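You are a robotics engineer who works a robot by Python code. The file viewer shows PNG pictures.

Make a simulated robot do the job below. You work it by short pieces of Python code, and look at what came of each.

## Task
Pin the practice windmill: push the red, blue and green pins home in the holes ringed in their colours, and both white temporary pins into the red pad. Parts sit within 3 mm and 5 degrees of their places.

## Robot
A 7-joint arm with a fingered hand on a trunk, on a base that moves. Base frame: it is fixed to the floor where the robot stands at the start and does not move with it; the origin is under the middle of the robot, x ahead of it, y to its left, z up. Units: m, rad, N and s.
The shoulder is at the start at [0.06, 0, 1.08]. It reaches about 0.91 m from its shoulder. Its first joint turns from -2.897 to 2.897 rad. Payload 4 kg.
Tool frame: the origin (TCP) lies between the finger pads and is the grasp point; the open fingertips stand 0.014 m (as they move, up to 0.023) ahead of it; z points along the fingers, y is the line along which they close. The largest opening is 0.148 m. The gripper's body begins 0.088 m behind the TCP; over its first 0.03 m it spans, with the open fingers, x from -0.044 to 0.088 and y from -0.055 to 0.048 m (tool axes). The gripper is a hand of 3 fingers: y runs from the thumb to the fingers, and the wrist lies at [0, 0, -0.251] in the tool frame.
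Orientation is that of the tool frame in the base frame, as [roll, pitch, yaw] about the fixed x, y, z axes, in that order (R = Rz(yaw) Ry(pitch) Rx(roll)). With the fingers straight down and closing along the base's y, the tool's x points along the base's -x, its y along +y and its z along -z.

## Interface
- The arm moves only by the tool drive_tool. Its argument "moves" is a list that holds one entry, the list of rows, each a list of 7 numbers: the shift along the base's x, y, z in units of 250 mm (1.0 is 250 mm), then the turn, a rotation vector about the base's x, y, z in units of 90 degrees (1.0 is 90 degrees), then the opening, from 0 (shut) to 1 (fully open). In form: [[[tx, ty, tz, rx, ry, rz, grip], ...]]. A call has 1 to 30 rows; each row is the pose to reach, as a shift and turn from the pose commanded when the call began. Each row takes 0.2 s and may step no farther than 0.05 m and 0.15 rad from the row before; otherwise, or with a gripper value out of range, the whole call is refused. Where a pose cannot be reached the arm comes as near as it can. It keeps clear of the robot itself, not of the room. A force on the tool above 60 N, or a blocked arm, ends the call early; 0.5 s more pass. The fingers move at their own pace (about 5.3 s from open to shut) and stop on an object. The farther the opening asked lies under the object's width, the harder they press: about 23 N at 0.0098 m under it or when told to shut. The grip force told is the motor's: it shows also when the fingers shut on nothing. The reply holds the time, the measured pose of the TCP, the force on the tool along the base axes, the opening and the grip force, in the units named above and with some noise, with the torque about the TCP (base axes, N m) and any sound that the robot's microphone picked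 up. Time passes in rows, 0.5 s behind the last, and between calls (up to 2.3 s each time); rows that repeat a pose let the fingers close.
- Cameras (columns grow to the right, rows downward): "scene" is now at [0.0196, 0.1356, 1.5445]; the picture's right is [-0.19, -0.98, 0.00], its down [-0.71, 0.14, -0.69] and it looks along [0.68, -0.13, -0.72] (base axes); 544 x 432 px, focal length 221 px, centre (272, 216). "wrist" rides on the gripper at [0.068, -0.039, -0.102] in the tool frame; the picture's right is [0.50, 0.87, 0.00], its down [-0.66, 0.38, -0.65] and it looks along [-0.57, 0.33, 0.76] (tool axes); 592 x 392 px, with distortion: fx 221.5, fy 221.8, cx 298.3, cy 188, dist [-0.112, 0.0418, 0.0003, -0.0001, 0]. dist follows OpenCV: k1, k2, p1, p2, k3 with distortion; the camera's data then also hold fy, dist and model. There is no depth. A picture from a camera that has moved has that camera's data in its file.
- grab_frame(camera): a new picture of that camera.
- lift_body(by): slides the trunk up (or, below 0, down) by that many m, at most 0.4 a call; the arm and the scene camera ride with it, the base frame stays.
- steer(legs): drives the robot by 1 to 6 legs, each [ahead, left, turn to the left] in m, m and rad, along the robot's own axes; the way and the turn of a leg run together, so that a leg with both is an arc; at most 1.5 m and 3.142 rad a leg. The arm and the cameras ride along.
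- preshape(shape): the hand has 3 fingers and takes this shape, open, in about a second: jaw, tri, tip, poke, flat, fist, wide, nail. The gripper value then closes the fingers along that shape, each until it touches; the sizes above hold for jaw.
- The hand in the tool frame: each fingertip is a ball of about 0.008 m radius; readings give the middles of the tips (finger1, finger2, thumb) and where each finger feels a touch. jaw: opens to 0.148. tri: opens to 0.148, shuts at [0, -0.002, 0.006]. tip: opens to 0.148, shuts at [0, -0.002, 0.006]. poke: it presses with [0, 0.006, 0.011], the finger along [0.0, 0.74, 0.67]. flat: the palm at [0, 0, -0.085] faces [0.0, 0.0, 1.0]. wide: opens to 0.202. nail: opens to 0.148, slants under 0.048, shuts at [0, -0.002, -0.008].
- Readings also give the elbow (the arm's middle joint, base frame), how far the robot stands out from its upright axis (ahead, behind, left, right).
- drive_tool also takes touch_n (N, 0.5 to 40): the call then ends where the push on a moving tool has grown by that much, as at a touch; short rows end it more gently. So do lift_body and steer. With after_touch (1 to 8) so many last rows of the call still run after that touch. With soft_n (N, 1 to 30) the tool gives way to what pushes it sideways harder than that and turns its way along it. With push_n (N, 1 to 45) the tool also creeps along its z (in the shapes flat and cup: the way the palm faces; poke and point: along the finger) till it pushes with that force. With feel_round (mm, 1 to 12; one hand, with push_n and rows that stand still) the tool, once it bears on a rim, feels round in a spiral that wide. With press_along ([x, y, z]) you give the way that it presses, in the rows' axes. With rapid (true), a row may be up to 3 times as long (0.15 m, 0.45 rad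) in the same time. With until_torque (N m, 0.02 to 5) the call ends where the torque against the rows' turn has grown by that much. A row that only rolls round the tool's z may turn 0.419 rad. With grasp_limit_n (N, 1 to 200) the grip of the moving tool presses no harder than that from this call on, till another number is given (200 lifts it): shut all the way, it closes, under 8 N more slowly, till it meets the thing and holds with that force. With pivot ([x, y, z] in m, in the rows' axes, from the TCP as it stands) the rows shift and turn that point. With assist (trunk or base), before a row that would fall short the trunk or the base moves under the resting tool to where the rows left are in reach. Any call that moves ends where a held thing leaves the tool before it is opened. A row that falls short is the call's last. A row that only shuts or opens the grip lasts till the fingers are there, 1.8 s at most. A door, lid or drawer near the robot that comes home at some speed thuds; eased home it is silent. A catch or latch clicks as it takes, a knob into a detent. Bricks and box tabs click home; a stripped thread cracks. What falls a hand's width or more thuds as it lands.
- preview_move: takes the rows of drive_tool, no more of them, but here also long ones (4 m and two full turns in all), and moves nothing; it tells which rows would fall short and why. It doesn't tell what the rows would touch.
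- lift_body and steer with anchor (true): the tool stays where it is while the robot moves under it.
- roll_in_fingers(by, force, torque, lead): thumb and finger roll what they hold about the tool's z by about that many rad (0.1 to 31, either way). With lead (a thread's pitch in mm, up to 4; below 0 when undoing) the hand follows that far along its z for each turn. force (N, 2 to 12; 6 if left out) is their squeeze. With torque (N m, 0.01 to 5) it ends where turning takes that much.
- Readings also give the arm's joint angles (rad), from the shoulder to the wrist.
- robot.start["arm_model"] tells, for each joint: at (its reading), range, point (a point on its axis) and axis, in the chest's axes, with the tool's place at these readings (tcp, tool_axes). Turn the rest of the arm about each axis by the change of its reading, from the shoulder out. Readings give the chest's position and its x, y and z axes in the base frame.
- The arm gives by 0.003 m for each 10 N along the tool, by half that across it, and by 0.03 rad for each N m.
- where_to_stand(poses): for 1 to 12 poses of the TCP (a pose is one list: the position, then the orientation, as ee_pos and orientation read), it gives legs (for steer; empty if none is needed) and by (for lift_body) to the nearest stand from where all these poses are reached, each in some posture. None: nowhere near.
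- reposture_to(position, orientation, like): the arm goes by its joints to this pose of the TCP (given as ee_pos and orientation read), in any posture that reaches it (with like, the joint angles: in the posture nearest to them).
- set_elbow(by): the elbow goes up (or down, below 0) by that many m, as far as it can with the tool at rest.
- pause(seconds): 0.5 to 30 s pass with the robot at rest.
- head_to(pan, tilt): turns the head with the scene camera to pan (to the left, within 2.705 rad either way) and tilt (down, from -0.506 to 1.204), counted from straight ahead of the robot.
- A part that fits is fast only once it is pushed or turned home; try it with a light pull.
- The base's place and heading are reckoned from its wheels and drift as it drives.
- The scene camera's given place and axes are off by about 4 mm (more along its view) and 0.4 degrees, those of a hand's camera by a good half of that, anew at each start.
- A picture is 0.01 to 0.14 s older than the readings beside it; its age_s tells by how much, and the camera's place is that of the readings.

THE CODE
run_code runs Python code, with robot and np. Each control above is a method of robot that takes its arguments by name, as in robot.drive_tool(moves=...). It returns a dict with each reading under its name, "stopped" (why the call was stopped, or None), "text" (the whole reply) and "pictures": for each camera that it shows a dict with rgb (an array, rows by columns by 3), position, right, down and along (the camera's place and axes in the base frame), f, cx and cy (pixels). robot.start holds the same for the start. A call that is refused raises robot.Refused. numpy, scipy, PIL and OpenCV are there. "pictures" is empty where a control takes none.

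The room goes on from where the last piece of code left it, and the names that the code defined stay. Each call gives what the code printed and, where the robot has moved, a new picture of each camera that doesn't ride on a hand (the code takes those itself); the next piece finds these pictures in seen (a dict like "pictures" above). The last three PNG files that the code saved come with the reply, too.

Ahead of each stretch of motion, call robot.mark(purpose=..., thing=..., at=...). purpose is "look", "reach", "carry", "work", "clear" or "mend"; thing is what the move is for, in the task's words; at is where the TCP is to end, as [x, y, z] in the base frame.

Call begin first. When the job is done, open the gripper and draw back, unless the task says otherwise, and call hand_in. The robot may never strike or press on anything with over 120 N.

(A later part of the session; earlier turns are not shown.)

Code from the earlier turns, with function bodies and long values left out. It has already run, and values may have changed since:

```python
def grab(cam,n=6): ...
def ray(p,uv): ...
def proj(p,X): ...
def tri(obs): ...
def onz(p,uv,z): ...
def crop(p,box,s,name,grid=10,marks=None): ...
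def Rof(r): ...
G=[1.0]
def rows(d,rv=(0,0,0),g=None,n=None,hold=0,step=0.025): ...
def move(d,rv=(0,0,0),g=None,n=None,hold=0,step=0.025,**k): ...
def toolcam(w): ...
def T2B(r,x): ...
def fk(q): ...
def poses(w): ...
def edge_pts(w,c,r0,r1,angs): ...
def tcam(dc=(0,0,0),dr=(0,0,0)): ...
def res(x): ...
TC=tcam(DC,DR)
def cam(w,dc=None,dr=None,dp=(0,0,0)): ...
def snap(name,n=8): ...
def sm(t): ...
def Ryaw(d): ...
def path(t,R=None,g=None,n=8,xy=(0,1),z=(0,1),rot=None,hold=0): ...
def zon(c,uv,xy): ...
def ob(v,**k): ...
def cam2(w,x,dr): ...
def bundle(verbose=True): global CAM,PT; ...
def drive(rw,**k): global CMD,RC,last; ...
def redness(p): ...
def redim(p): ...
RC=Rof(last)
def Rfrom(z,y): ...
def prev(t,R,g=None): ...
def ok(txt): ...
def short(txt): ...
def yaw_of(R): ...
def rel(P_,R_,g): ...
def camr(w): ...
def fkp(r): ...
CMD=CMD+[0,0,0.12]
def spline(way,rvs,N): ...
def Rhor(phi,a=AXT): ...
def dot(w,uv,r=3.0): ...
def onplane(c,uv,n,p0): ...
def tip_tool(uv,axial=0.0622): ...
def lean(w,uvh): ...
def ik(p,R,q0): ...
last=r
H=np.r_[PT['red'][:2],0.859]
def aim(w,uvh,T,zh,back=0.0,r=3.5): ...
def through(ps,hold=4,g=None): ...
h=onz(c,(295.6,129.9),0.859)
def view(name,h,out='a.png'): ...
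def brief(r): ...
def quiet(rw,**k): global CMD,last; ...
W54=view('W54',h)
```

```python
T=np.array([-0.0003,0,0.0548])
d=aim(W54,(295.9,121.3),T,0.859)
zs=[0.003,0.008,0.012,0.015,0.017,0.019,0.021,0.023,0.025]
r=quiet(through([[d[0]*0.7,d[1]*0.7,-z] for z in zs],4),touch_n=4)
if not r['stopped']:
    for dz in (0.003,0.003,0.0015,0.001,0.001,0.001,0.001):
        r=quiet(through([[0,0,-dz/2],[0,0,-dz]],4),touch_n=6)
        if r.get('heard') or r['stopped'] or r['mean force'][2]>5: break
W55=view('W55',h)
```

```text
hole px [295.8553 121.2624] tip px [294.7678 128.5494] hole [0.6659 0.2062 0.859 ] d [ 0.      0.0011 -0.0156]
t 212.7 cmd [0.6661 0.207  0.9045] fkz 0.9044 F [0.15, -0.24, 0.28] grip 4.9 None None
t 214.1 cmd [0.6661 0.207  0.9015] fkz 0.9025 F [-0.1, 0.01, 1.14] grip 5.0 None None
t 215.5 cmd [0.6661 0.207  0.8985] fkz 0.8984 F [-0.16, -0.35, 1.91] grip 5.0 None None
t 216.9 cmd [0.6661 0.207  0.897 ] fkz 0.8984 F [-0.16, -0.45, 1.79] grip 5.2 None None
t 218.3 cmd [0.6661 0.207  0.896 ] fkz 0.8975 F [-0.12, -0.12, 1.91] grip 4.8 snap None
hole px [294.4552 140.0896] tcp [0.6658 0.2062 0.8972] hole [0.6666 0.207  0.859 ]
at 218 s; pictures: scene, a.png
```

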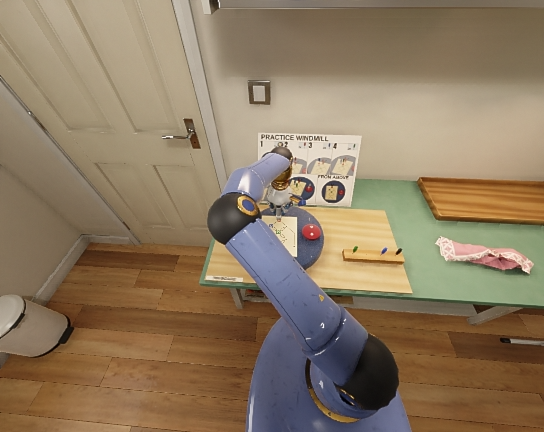

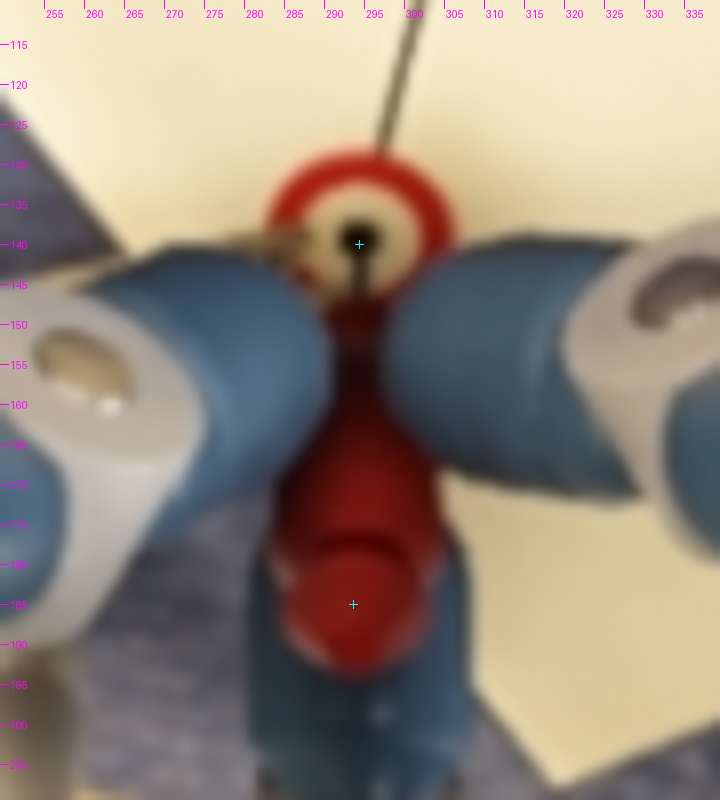

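```python
quiet(through([[-0.0001,-0.0002,-0.0013],[-0.0002,-0.0004,-0.0026]],3),touch_n=6)
robot.mark(purpose='clear',thing='red pin',at=[0.666,0.2066,0.96])
rw=[[0,0,0.001/.25,0,0,0,0.16]]*4+path(CMD+[0,0,0.065],g=0.16,n=7)
drive(rw)
W56=snap('W56');c=camr(W56)
crop(W56,(220,80,380,200),7,'a.png',10,proj(c,[H+[0,0,z] for z in (0,0.0465,0.0515)]))
S7=grab('scene',10);crop(S7,(245,185,330,255),12,'b.png',5)
```

```text
t 219.5 cmd [0.6659 0.2066 0.8934] fkz 0.8946 F [-0.05, -0.51, 5.39] grip 4.9 None None
clock: 222.0 | ee_pos: [0.6648, 0.2065, 0.9584] | contact_force: [-0.1, 1.2, 0.0] | torque: [0.02, 0.02, -0.02] | opening: 0.0238 | gripper_force: 0.0 | joint angles: [-0.956, 0.99, -1.253, 1.48, -2.196, -1.356, 0.794]
CMD [0.6659 0.2066 0.9584] fk [0.6651 0.206  0.9576]
at 222 s; pictures: scene, a.png, b.png
```

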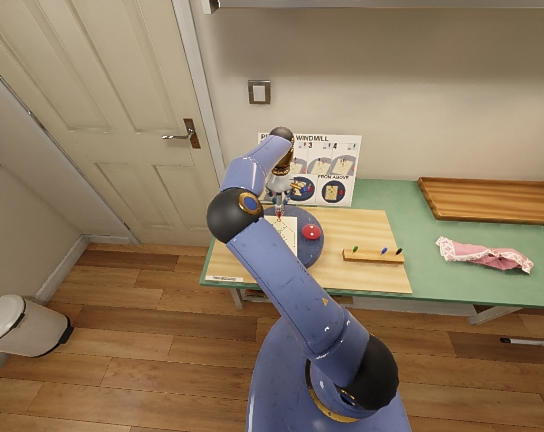

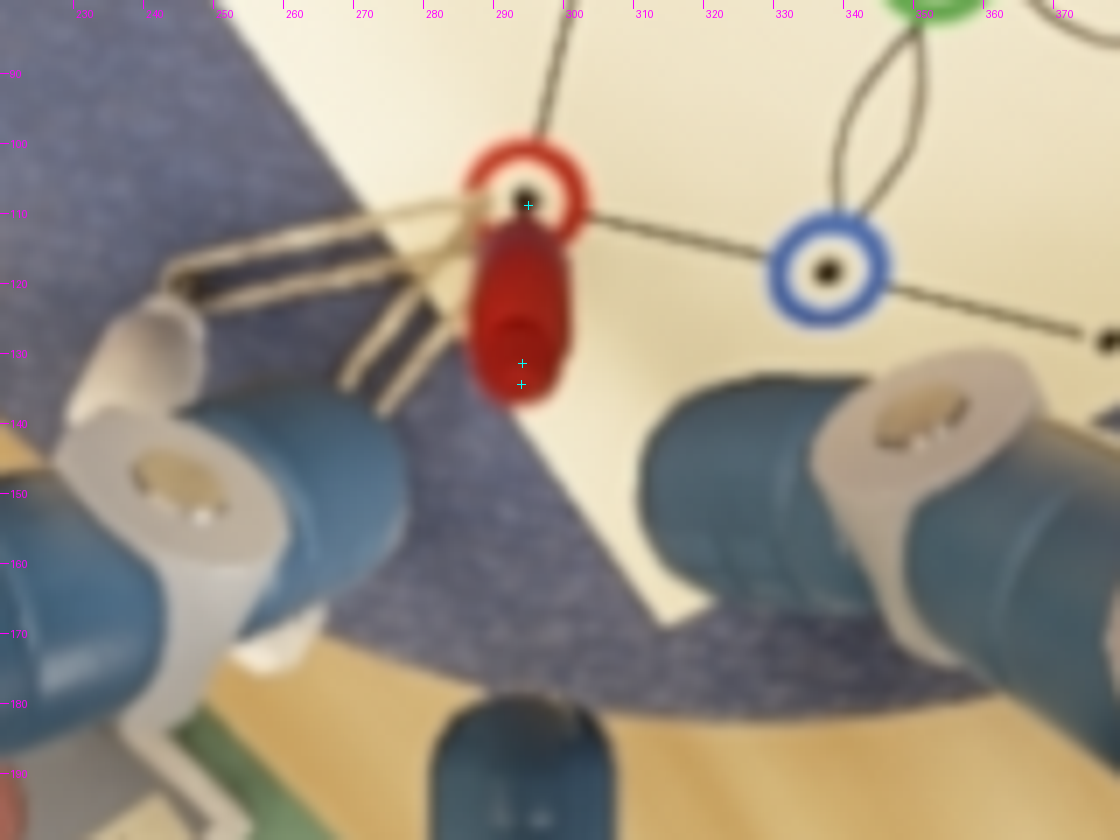

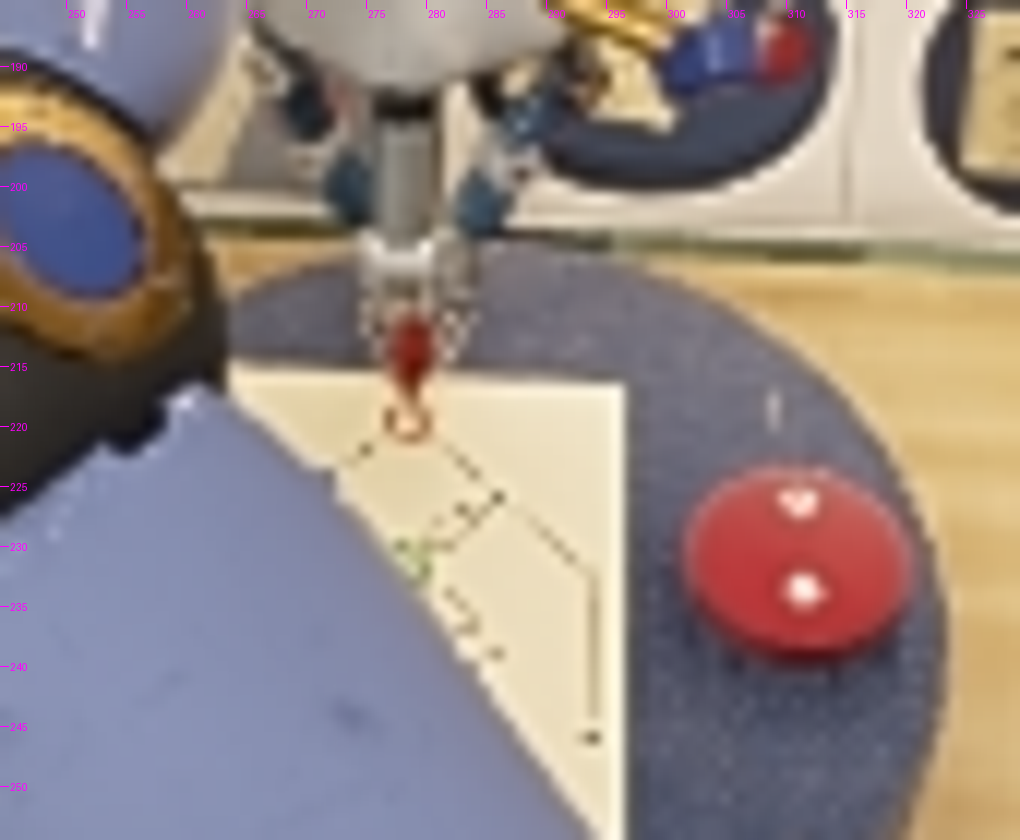

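```python
ob('W56',blue=dot(W56,(337.8,118.4),3.5),red=(294.6,108.3))
BL=np.array([0.5203,-0.1586,0.8345])
robot.mark(purpose='reach',thing='blue pin',at=[BL[0],BL[1],0.8705])
rw=path([BL[0],BL[1],0.915],Ryaw(-30),g=0.165,n=18,z=(0.6,1),xy=(0,0.95))
tx=robot.preview_move(moves=[rw+rel([[BL[0],BL[1],0.87]],[(Ryaw(-30)*RC.inv()).as_rotvec()],0.165)])['text'];print(tx)
if 'every row' in tx: drive(rw);print(last['elbow'])
W57=snap('W57');c=camr(W57)
crop(W57,(200,70,400,200),6,'a.png',10,proj(c,[BL+[0,0,z] for z in (0,0.0465,0.0515)]+[PT['rk_r']]))
```

```text
every row is in reach
fingertips at the last pose, as now bent (base frame): [[0.509, -0.142, 0.864], [0.539, -0.159, 0.864], [0.509, -0.176, 0.864]]
clock: 226.0 | ee_pos: [0.5203, -0.1592, 0.9147] | contact_force: [-0.5, -0.8, 0.3] | torque: [-0.03, 0.0, -0.03] | opening: 0.0239 | gripper_force: 0.1 | joint angles: [-0.351, 0.958, -1.351, 1.922, -2.108, -1.19, 0.691]
CMD [ 0.5203 -0.1586  0.915 ] fk [ 0.5202 -0.1596  0.9161]
[0.4361, 0.1389, 1.2659]
at 226 s; pictures: scene, a.png
```

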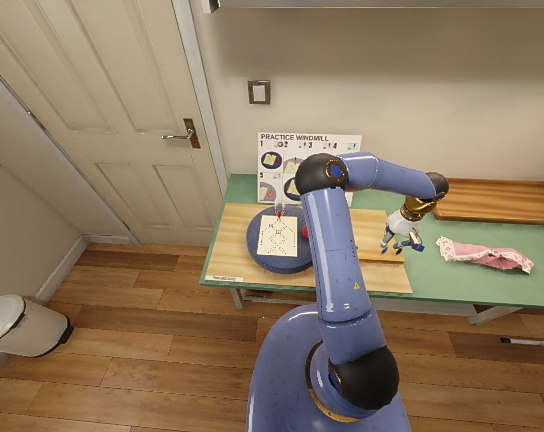

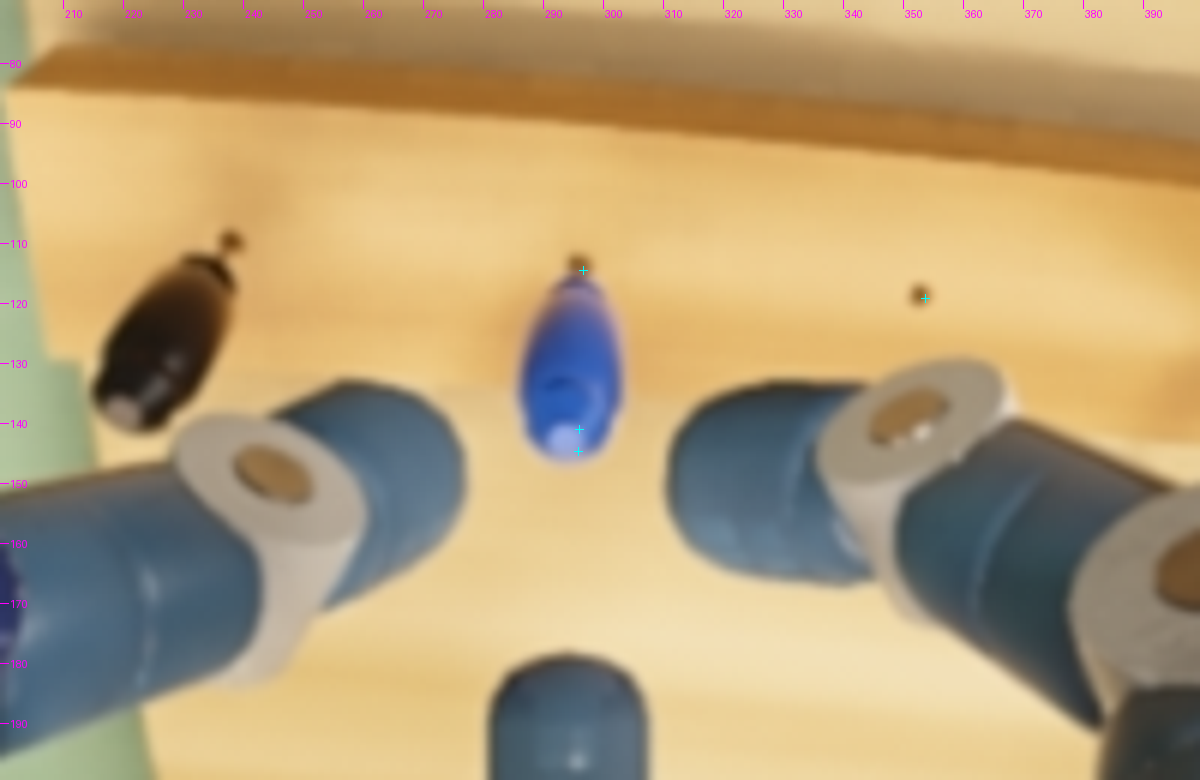

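```python
def grip_target(w,uvb,uvt,zb):
    c=camr(w);b=onz(c,uvb,zb);t=onz(c,uvt,zb+0.0515);p=b+(t-b)*0.03/0.0515
    d=p+[0,0,0.006]-c['tcp'];print('base',b,'top',t,'d',d);return d
d=grip_target(W57,(296,113.7),(293.8,142.6),0.8345)
drive(path(CMD+d,n=7,xy=(0,0.5)))
W58=snap('W58')
crop(W58,(240,110,350,210),9,'a.png',5,proj(TC,[[0,0,z] for z in (-0.0155,0.006,0.036)]))
```

```text
base [ 0.5196 -0.1592  0.8345] top [ 0.5187 -0.16    0.886 ] d [-0.0013 -0.0003 -0.0449]
clock: 227.8 | ee_pos: [0.5189, -0.16, 0.8695] | contact_force: [0.6, 0.5, -1.0] | torque: [0.04, -0.04, -0.01] | opening: 0.0239 | gripper_force: 0.0 | joint angles: [-0.311, 1.012, -1.257, 1.951, -2.021, -1.108, 0.642]
CMD [ 0.519  -0.1589  0.8701] fk [ 0.5201 -0.1595  0.8708]
at 228 s; pictures: scene, a.png
```

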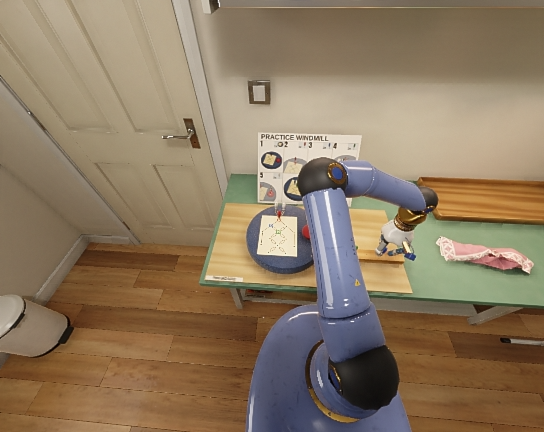

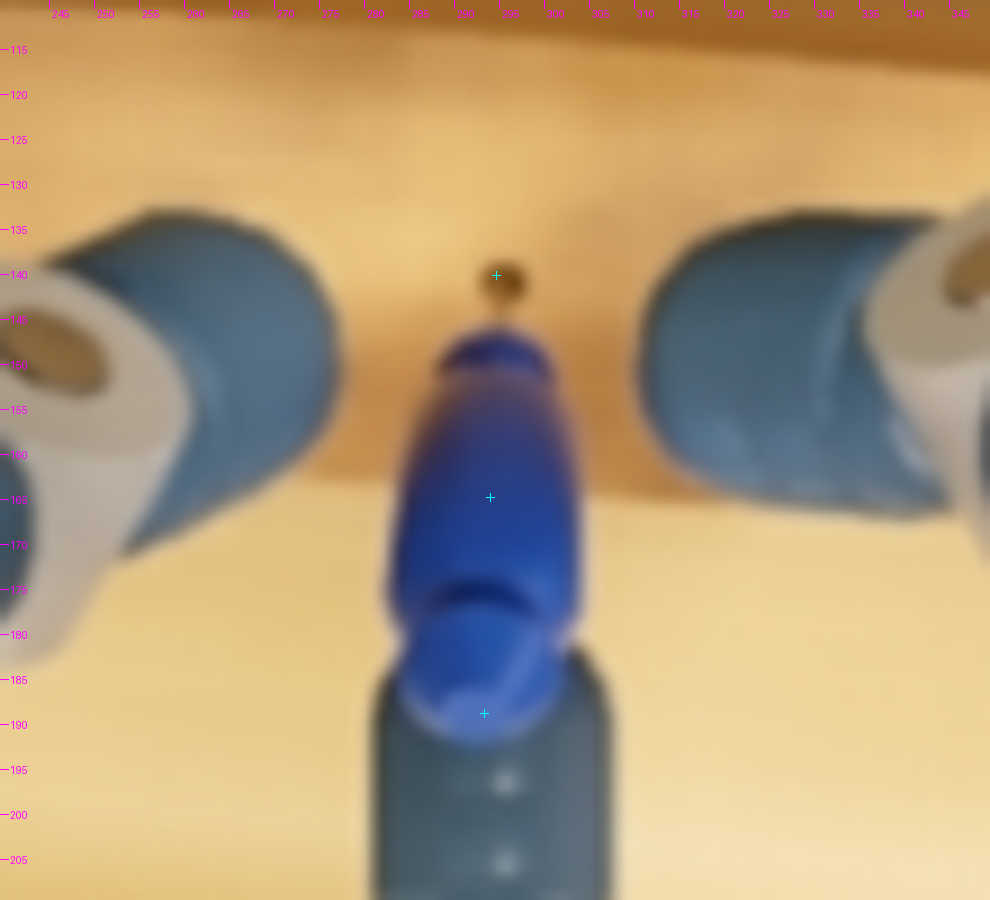

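```python
drive(through([[0,0,0]],2,g=0.0),grasp_limit_n=5)
robot.mark(purpose='carry',thing='blue pin',at=[0.6386,0.2381,0.894])
if last['opening']>0.007:
    drive(through([[0,0,z] for z in (0.002,0.007,0.014,0.022,0.030,0.042,0.058,0.075,0.090,0.10)],0))
W59=snap('W59')
AXM=proj(TC,[[0,0,z] for z in (-0.0155,0.006,0.036,0.054)])
crop(W59,(240,110,350,210),9,'a.png',5,AXM)
```

```text
clock: 229.2 | ee_pos: [0.519, -0.16, 0.8695] | contact_force: [-0.1, -0.5, 0.5] | mean force: [-0.17, -0.19, 0.19] | torque: [-0.01, -0.04, -0.02] | opening: 0.0092 | gripper_force: 5.3 | touch: [[0.0054, 0.0044, 0.0052], [-0.0061, 0.0041, 0.0065], [0.0008, -0.0055, 0.006]] | joint angles: [-0.311, 1.012, -1.257, 1.951, -2.021, -1.108, 0.642]
CMD [ 0.519  -0.1589  0.8701] fk [ 0.5201 -0.1595  0.8708]
clock: 231.6 | ee_pos: [0.5176, -0.1592, 0.9703] | contact_force: [0.4, -0.1, 0.4] | torque: [0.01, 0.01, 0.0] | opening: 0.0093 | gripper_force: 4.5 | touch: [[0.0063, 0.0043, 0.0044], [-0.0043, 0.0041, 0.005], [0.0012, -0.0049, 0.0056]] | joint angles: [-0.396, 0.894, -1.457, 1.871, -2.206, -1.292, 0.742]
CMD [ 0.519  -0.1589  0.9701] fk [ 0.5188 -0.1582  0.9709]
at 232 s; pictures: scene, a.png
```

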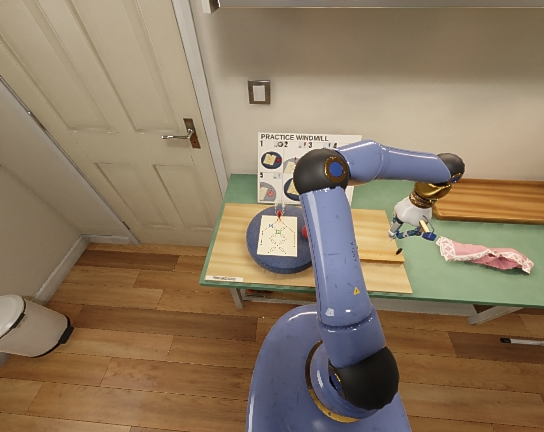

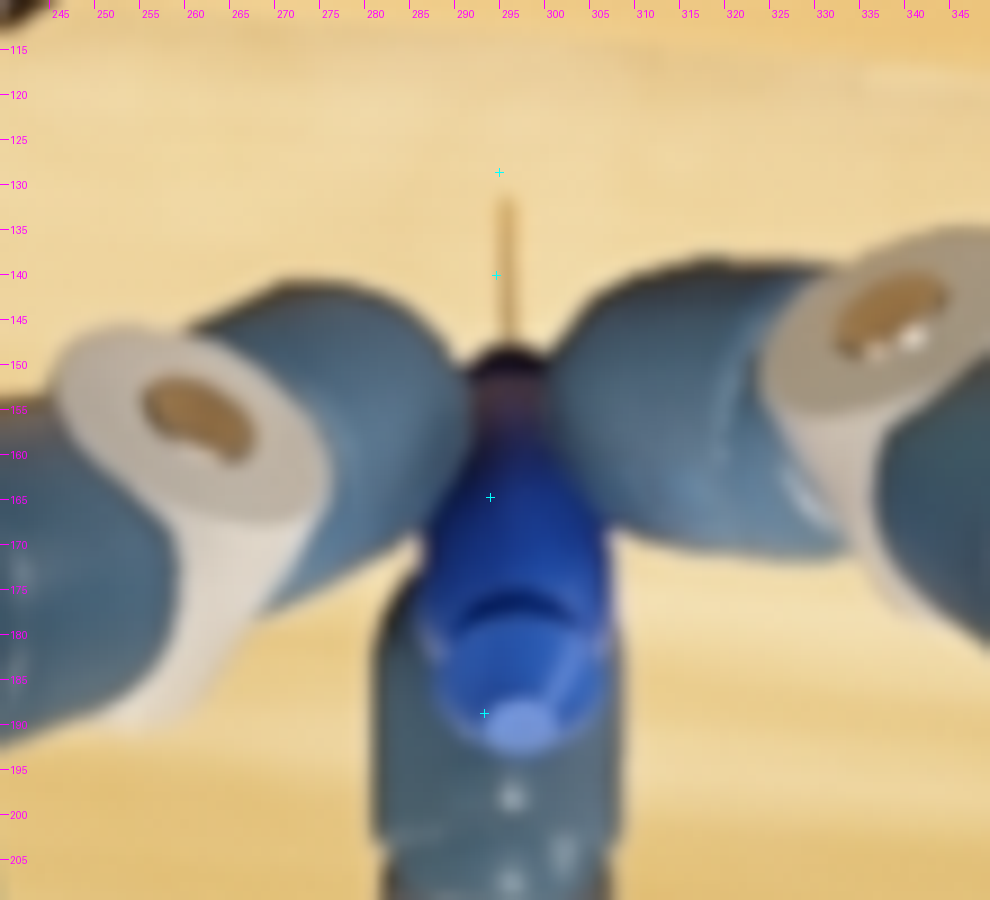

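```python
HB=np.r_[PT['blue'][:2],0.859]
drive(path([HB[0]+0.0005,HB[1],0.932],n=24,xy=(0,0.9),z=(0.72,1)))
W60=snap('W60');c=camr(W60)
crop(W60,(240,100,350,210),9,'a.png',5,list(AXM)+[proj(c,HB)])
```

```text
clock: 236.9 | ee_pos: [0.637, 0.2372, 0.9313] | contact_force: [0.3, 1.1, -0.2] | torque: [0.01, -0.01, 0.01] | opening: 0.0094 | gripper_force: 5.8 | touch: [[0.0049, 0.005, 0.0051], [-0.0065, 0.0043, 0.0056], [0.0013, -0.0044, 0.006]] | joint angles: [-1.112, 1.14, -1.414, 1.592, -2.004, -1.415, 1.674]
CMD [0.6391 0.2381 0.932 ] fk [0.638  0.2382 0.9314]
at 237 s; pictures: scene, a.png
```

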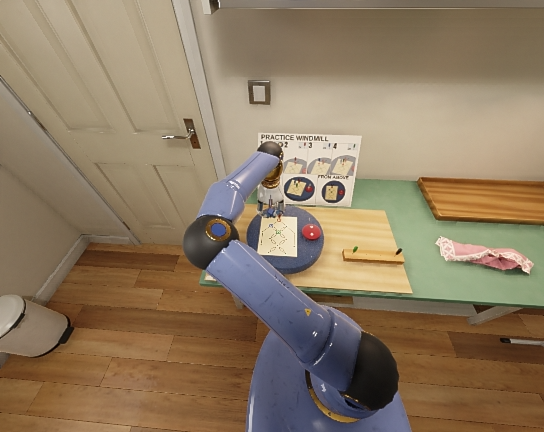

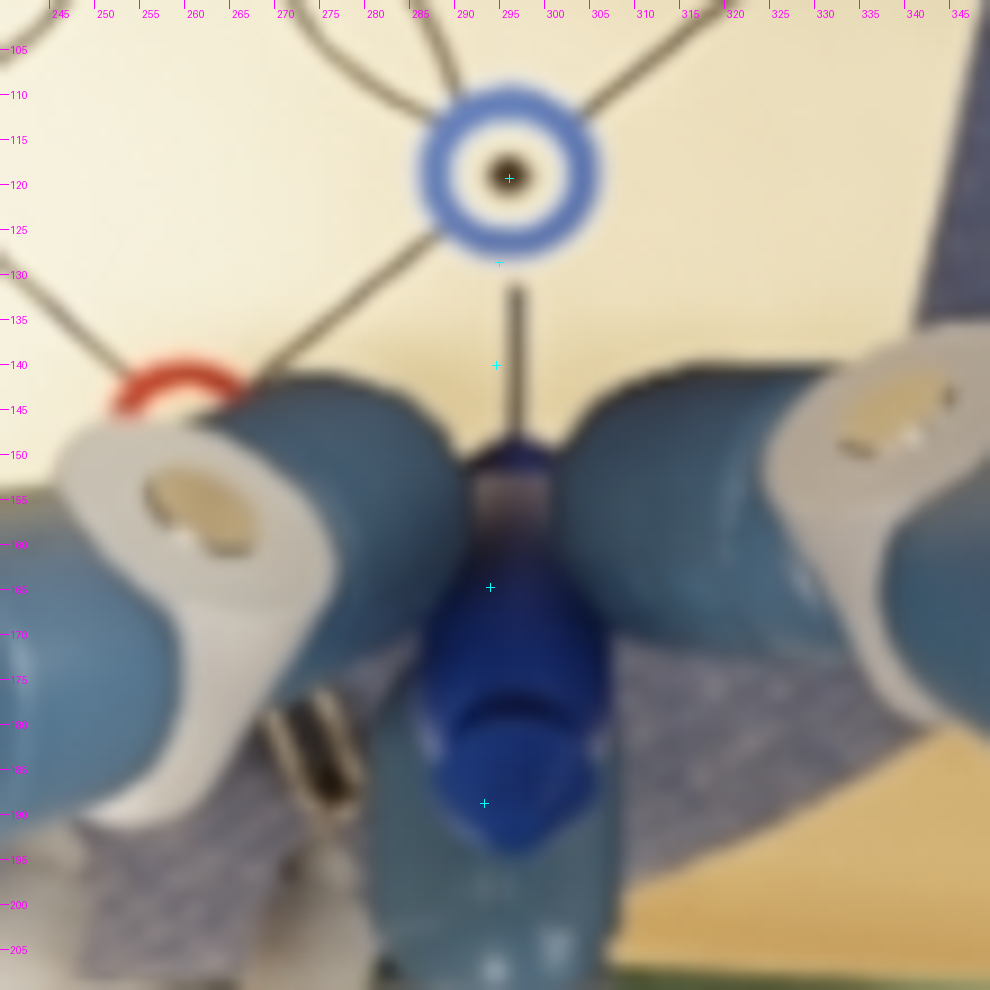

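```python
uvT=(296.9,131.3);T=onz(TC,uvT,0.054);print(T)
d=aim(W60,(296,119),T,0.859,0.002)
drive(path(CMD+d,n=5,xy=(0,0.6)))
W61=snap('W61');c=camr(W61)
crop(W61,(265,110,325,165),15,'a.png',5,[uvT])
def ring(w,uv,col):
    a=w['rgbf'];u,v=uv
    yy,xx=np.mgrid[int(v)-13:int(v)+14,int(u)-14:int(u)+15];p=a[yy,xx]
    return p
d=aim(W61,proj(c,HB),T,0.859,0)
```

```text
[-0.0011  0.0024  0.054 ]
hole px [296.082 119.003] tip px [296.9 131.3] hole [0.6383 0.2381 0.859 ] d [-0.0027 -0.0008 -0.017 ]
clock: 238.1 | ee_pos: [0.6331, 0.237, 0.9142] | contact_force: [-0.2, 0.0, -0.3] | torque: [-0.01, 0.01, 0.0] | opening: 0.0094 | gripper_force: 5.2 | touch: [[0.0051, 0.0052, 0.0045], [-0.0057, 0.0041, 0.0047], [0.0013, -0.0039, 0.0059]] | joint angles: [-1.115, 1.157, -1.391, 1.621, -1.983, -1.382, 1.656]
CMD [0.6364 0.2373 0.915 ] fk [0.6352 0.2367 0.914 ]
hole px [297.2738 132.4038] tip px [296.9 131.3] hole [0.6385 0.2382 0.859 ] d [ 0.0015  0.0003 -0.0011]
at 238 s; pictures: scene, a.png
```

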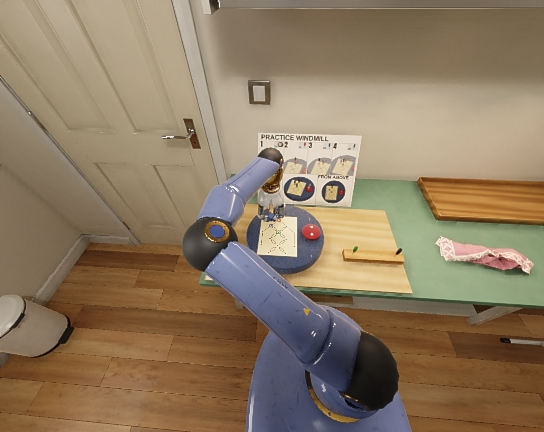

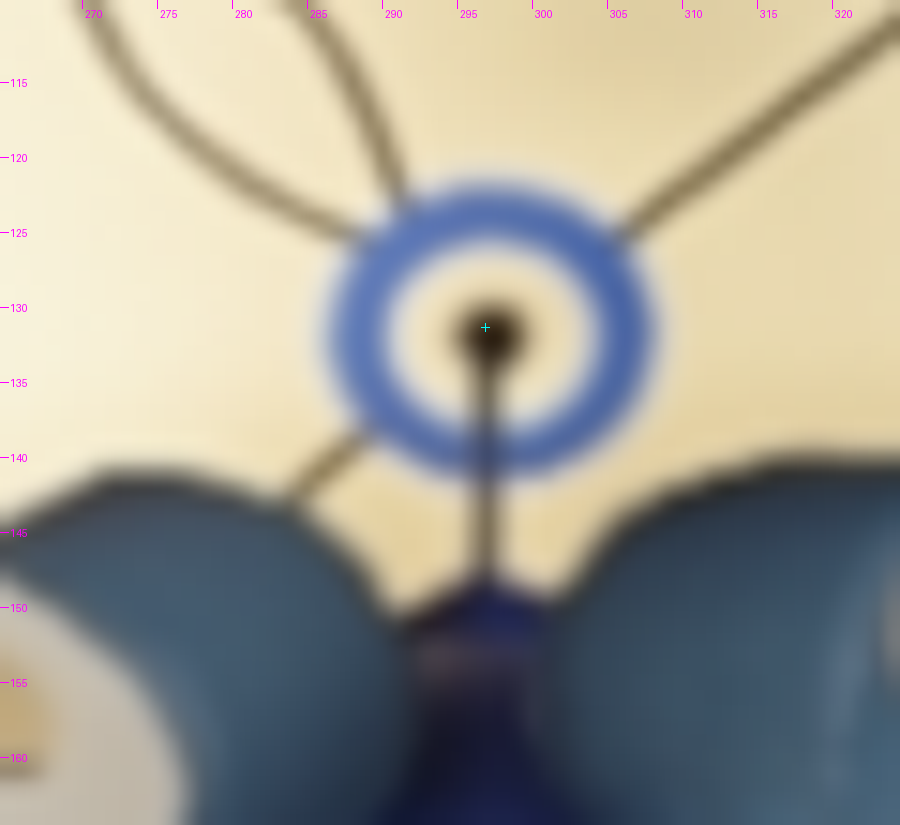

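```python
def insert(d,straight,depth=0.0205):
    d=np.array(d);zs=list(np.arange(0.001,0.0065,0.001))+list(np.arange(0.0075,0.0166,0.0015))+list(np.arange(0.0175,depth+1e-5,0.001))
    ps=[d*[1,1,0.3],d]+[d+np.array(straight)*sm((z-0.002)/0.006)+[0,0,-z] for z in zs]
    return quiet(through(ps,4),touch_n=4.5)
robot.mark(purpose='work',thing='blue pin',at=[0.638,0.2376,0.894])
r=insert([0.0011,0.0003,-0.0011],[0.001,0,0])
W62=view('W62',HB)
```

```text
t 242.9 cmd [0.6385 0.2376 0.8934] fkz 0.8941 F [0.07, -0.45, 3.27] grip 4.7 snap None
hole px [296.2934 142.6147] tcp [0.637  0.2377 0.8941] hole [0.6385 0.2388 0.859 ]
at 243 s; pictures: scene, a.png
```

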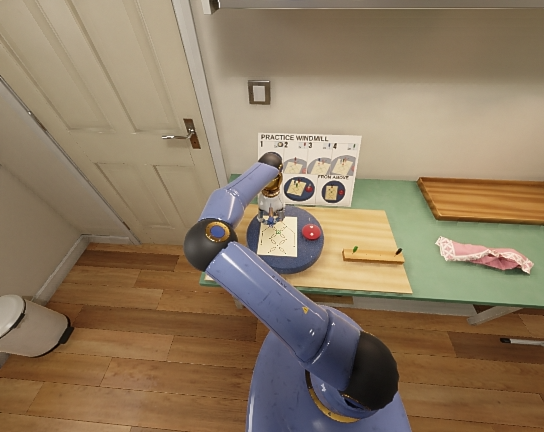

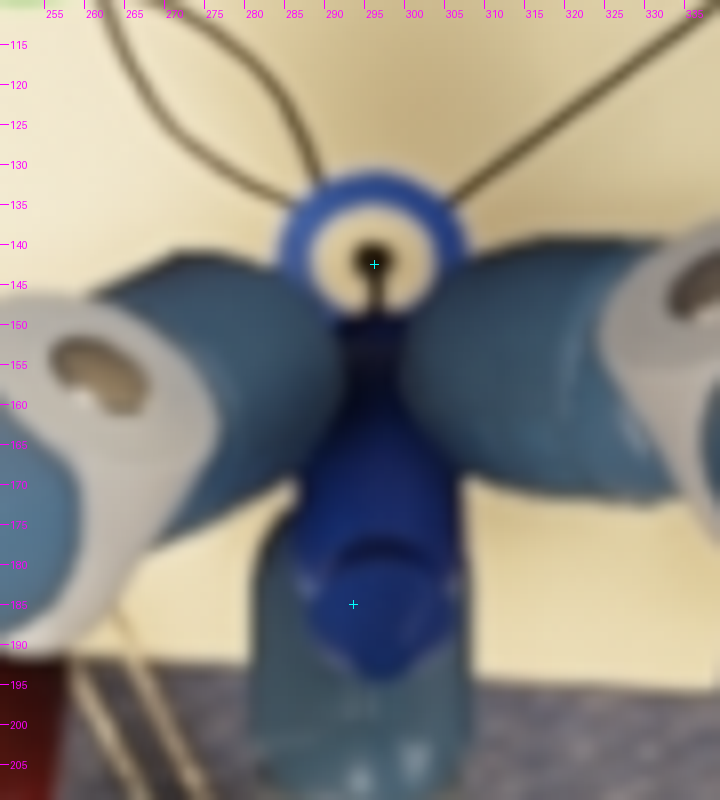

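```python
for dz in (0.0018,0.0008,0.0008,0.0008):
    r=quiet(through([[0,-0.0001,dz]],5))
    if r.get('heard') or r['mean force'][2]<-0.6: break
W63=view('W63',HB)
```

```text
t 244.2 cmd [0.6385 0.2375 0.8952] fkz 0.8943 F [0.43, -0.14, -0.07] grip 5.0 None None
t 245.5 cmd [0.6385 0.2374 0.896 ] fkz 0.8957 F [0.08, -0.3, -0.89] grip 5.1 None None
hole px [296.4485 140.8473] tcp [0.6372 0.2375 0.8957] hole [0.6382 0.2386 0.859 ]
at 246 s; pictures: scene, a.png
```

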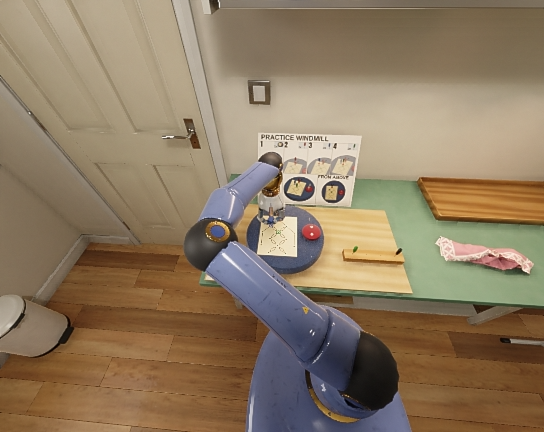

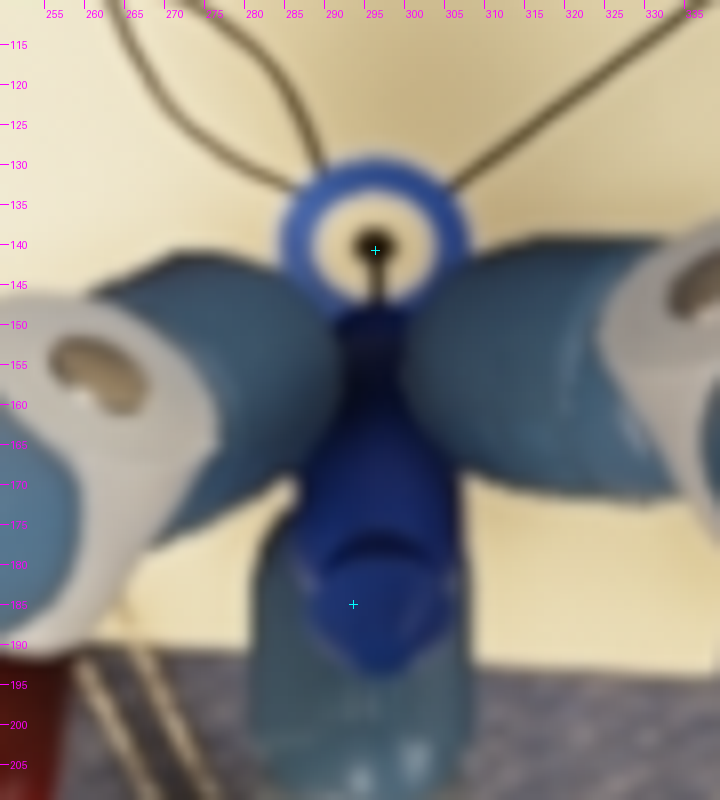

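```python
r=robot.pause(seconds=1.5);print(r['mean force'])
quiet(through([[0,0.0001,-0.0015],[0,0.0002,-0.003],[0,0.0003,-0.004]],4))
for dz in (0.0025,0.0008,0.0007):
    r=quiet(through([[0,-0.0001,dz/2],[0,-0.0001,dz]],6))
    if r.get('heard') or r['mean force'][2]<-0.5: break
W64=view('W64',HB)
```

```text
[-0.25, -0.39, -0.83]
t 248.5 cmd [0.6385 0.2377 0.892 ] fkz 0.8934 F [-0.01, -0.2, 4.34] grip 5.2 None None
t 250.2 cmd [0.6385 0.2376 0.8945] fkz 0.8945 F [-0.04, -0.45, -0.49] grip 5.1 None None
t 251.9 cmd [0.6385 0.2375 0.8953] fkz 0.8945 F [0.09, -0.18, -0.5] grip 4.9 None None
t 253.6 cmd [0.6385 0.2374 0.896 ] fkz 0.8947 F [-0.09, -0.31, -1.49] grip 4.9 None None
hole px [296.2743 141.6857] tcp [0.6378 0.2376 0.895 ] hole [0.639  0.2386 0.859 ]
at 254 s; pictures: scene, a.png
```

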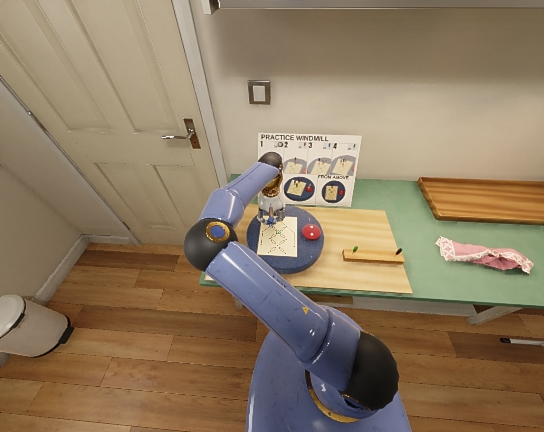

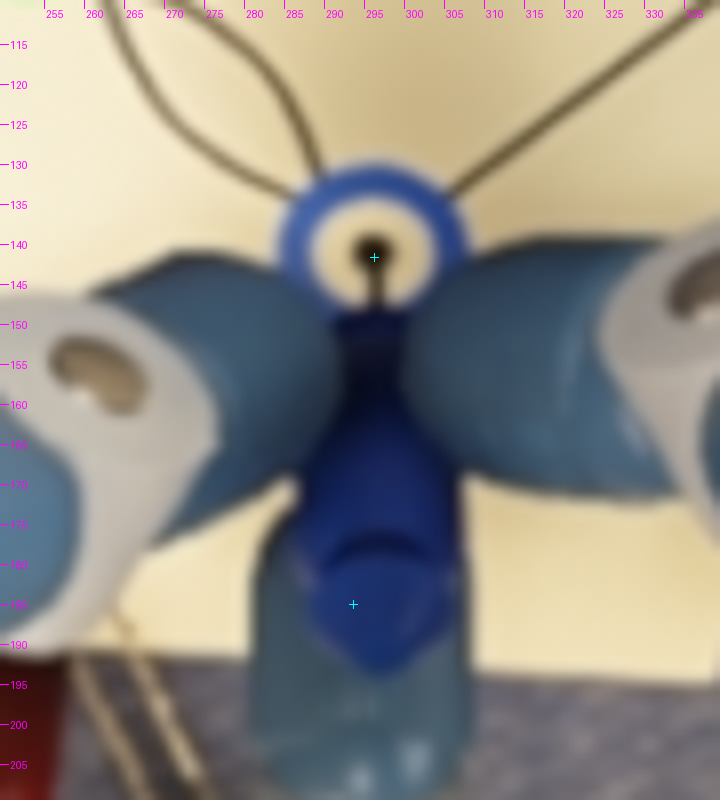

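```python
robot.mark(purpose='clear',thing='blue pin',at=[0.6385,0.2375,0.94])
quiet(through([[0,0,-0.001],[0,0,-0.002]],1)+through([[0,0,-0.002]],0,g=0.16)+path(CMD+[0,0,0.045],g=0.16,n=5))
robot.mark(purpose='work',thing='red pin',at=[0.666,0.2066,0.896])
drive(path([0.6662,0.2066,0.8955],Ryaw(23.6),n=18,xy=(0,0.6),z=(0.58,1)))
W65=snap('W65')
crop(W65,(240,110,380,220),8,'a.png',5,AXM[:3])
```

```text
t 256.7 cmd [0.6385 0.2374 0.941 ] fkz 0.9409 F None grip 0.0 None None
clock: 260.5 | ee_pos: [0.6639, 0.2071, 0.8949] | contact_force: [0.0, 1.3, 0.0] | torque: [-0.02, -0.01, 0.02] | opening: 0.0244 | gripper_force: 0.1 | joint angles: [-0.953, 1.094, -1.218, 1.538, -2.08, -1.274, 0.737]
CMD [0.6662 0.2066 0.8955] fk [0.665  0.207  0.8957]
at 261 s; pictures: scene, a.png
```

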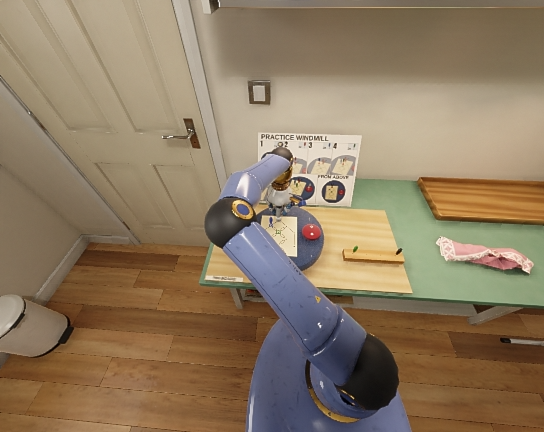

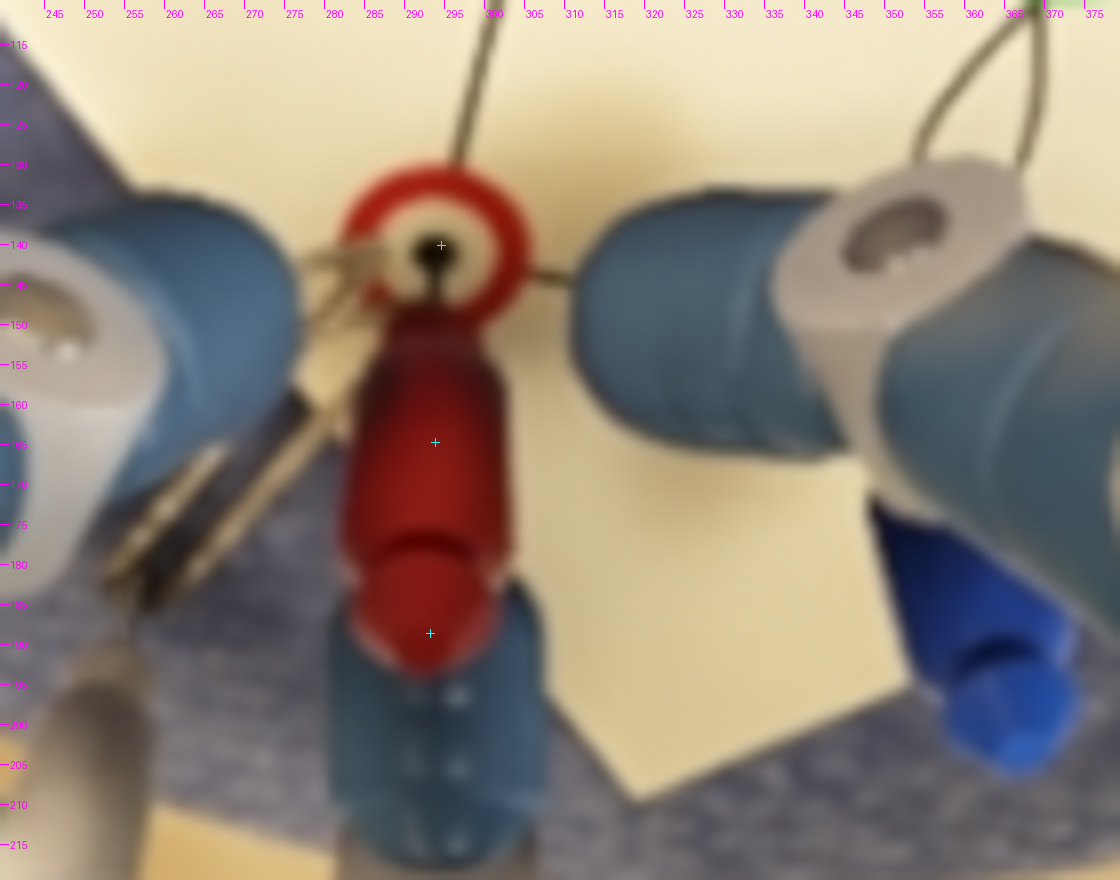

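```python
r=quiet(through([[0.0007,-0.0001,0]],0)+through([[0.0007,-0.0001,0]],6,g=0.0),grasp_limit_n=5)
def pull(steps):
    for dz in steps:
        r=quiet(through([[0,0,dz]],6))
        if r.get('heard') or r['mean force'][2]<-0.55: break
    return r
if r['mean force'][2]>-0.55: r=pull([0.0005]*6)
W66=view('W66',H)
```

```text
t 263.0 cmd [0.6669 0.2065 0.8955] fkz 0.8949 F [0.45, -0.37, -0.06] grip 3.9 None None
t 264.5 cmd [0.6669 0.2065 0.896 ] fkz 0.8949 F [0.64, -0.39, -0.2] grip 3.4 None None
t 266.0 cmd [0.6669 0.2065 0.8965] fkz 0.8958 F [0.53, -0.3, 0.12] grip 3.5 None None
t 267.5 cmd [0.6669 0.2065 0.897 ] fkz 0.8963 F [0.35, -0.46, -0.28] grip 3.7 None None
t 269.0 cmd [0.6669 0.2065 0.8975] fkz 0.8966 F [0.26, -0.66, -0.36] grip 3.7 None None
t 270.5 cmd [0.6669 0.2065 0.898 ] fkz 0.8978 F [-0.13, -0.49, -1.85] grip 3.1 None None
hole px [295.1447 138.6887] tcp [0.666  0.2067 0.8978] hole [0.666  0.2072 0.859 ]
at 271 s; pictures: scene, a.png
```

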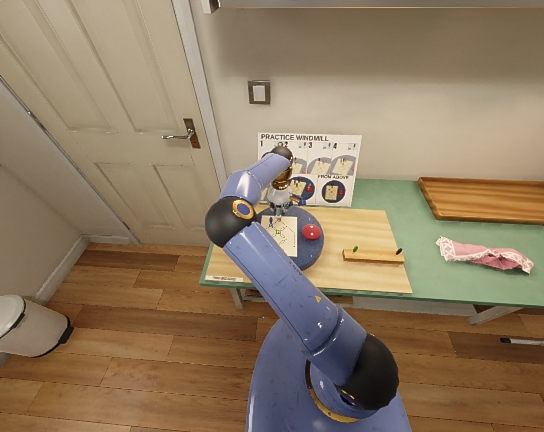

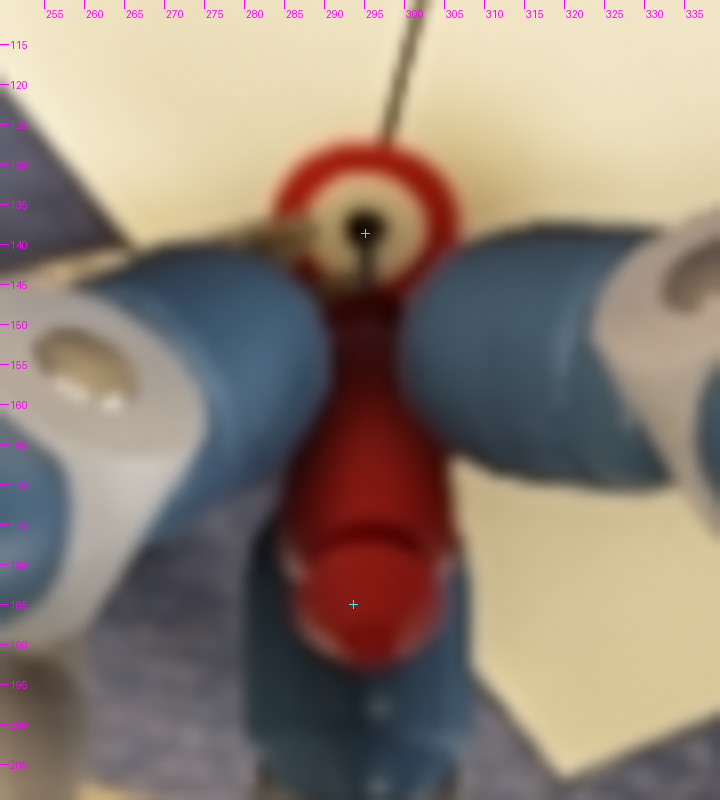

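```python
r=quiet(through([[0,-0.0002,-0.0015],[0,-0.0004,-0.003],[0,-0.0004,-0.0042]],3))
robot.mark(purpose='clear',thing='red pin',at=[0.666,0.206,0.95])
r=quiet(through([[0,0,0]],0,g=0.16)+path(CMD+[0,0,0.055],g=0.16,n=5))
GR=np.array([0.527,-0.060,0.8345])
robot.mark(purpose='reach',thing='green pin',at=[GR[0],GR[1],0.8705])
rw=path([GR[0],GR[1],0.915],Ryaw(60),g=0.16,n=15,z=(0.6,1),xy=(0,0.95))
tx=robot.preview_move(moves=[rw+rel([[GR[0],GR[1],0.87]],[(Ryaw(60)*RC.inv()).as_rotvec()],0.16)])['text'];print(tx)
if 'every row' in tx: drive(rw)
W67=snap('W67');c=camr(W67)
crop(W67,(240,70,350,180),9,'a.png',5,proj(c,[GR+[0,0,z] for z in (0,0.0465,0.0515)]+[PT['rk_r']]))
```

```text
t 271.8 cmd [0.6669 0.2061 0.8938] fkz 0.8949 F [0.68, 0.11, 2.33] grip 5.1 None None
t 274.2 cmd [0.6669 0.2061 0.9488] fkz 0.9492 F None grip 0.1 None None
every row is in reach
fingertips at the last pose, as now bent (base frame): [[0.508, -0.07, 0.864], [0.525, -0.04, 0.864], [0.543, -0.07, 0.864]]
clock: 277.6 | ee_pos: [0.5253, -0.0599, 0.9162] | contact_force: [-0.4, 0.0, -0.2] | torque: [-0.02, 0.01, -0.01] | opening: 0.0228 | gripper_force: 0.0 | joint angles: [-0.599, 0.73, -1.237, 2.07, -2.286, -0.991, -0.579]
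CMD [ 0.527 -0.06   0.915] fk [ 0.5261 -0.0594  0.9152]
at 278 s; pictures: scene, a.png
```

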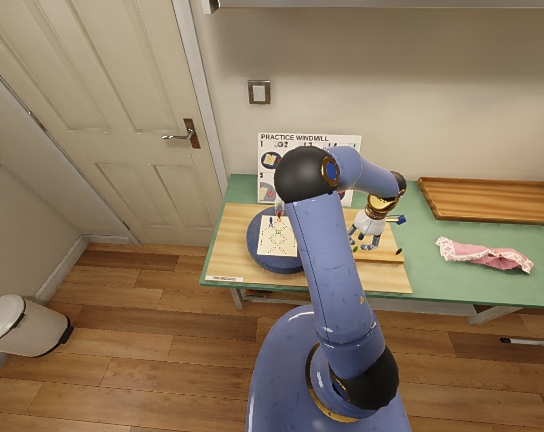

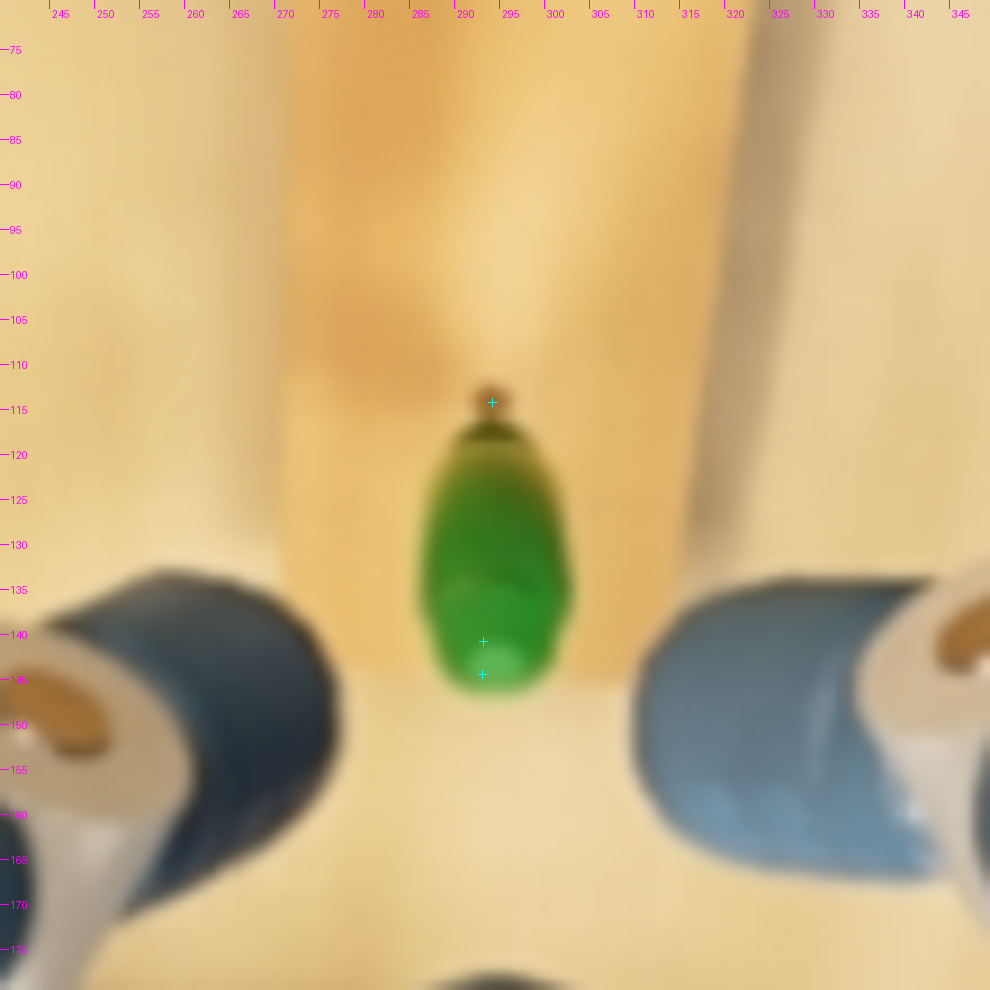

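```python
d=grip_target(W67,(294.3,114.3),(294.6,143.4),0.8345)
drive(path(CMD+d,n=7,xy=(0,0.5)))
W68=snap('W68')
crop(W68,(240,110,350,210),9,'a.png',5,AXM[:3])
```

```text
base [ 0.527  -0.06    0.8345] top [ 0.526  -0.0608  0.886 ] d [ 0.0004 -0.0006 -0.045 ]
clock: 279.3 | ee_pos: [0.528, -0.0603, 0.8697] | contact_force: [0.6, 0.6, -0.6] | torque: [0.0, 0.01, 0.02] | opening: 0.0228 | gripper_force: 0.0 | joint angles: [-0.517, 0.796, -1.117, 2.087, -2.182, -0.906, -0.646]
CMD [ 0.5274 -0.0606  0.87  ] fk [ 0.5289 -0.0602  0.8705]
at 279 s; pictures: scene, a.png
```

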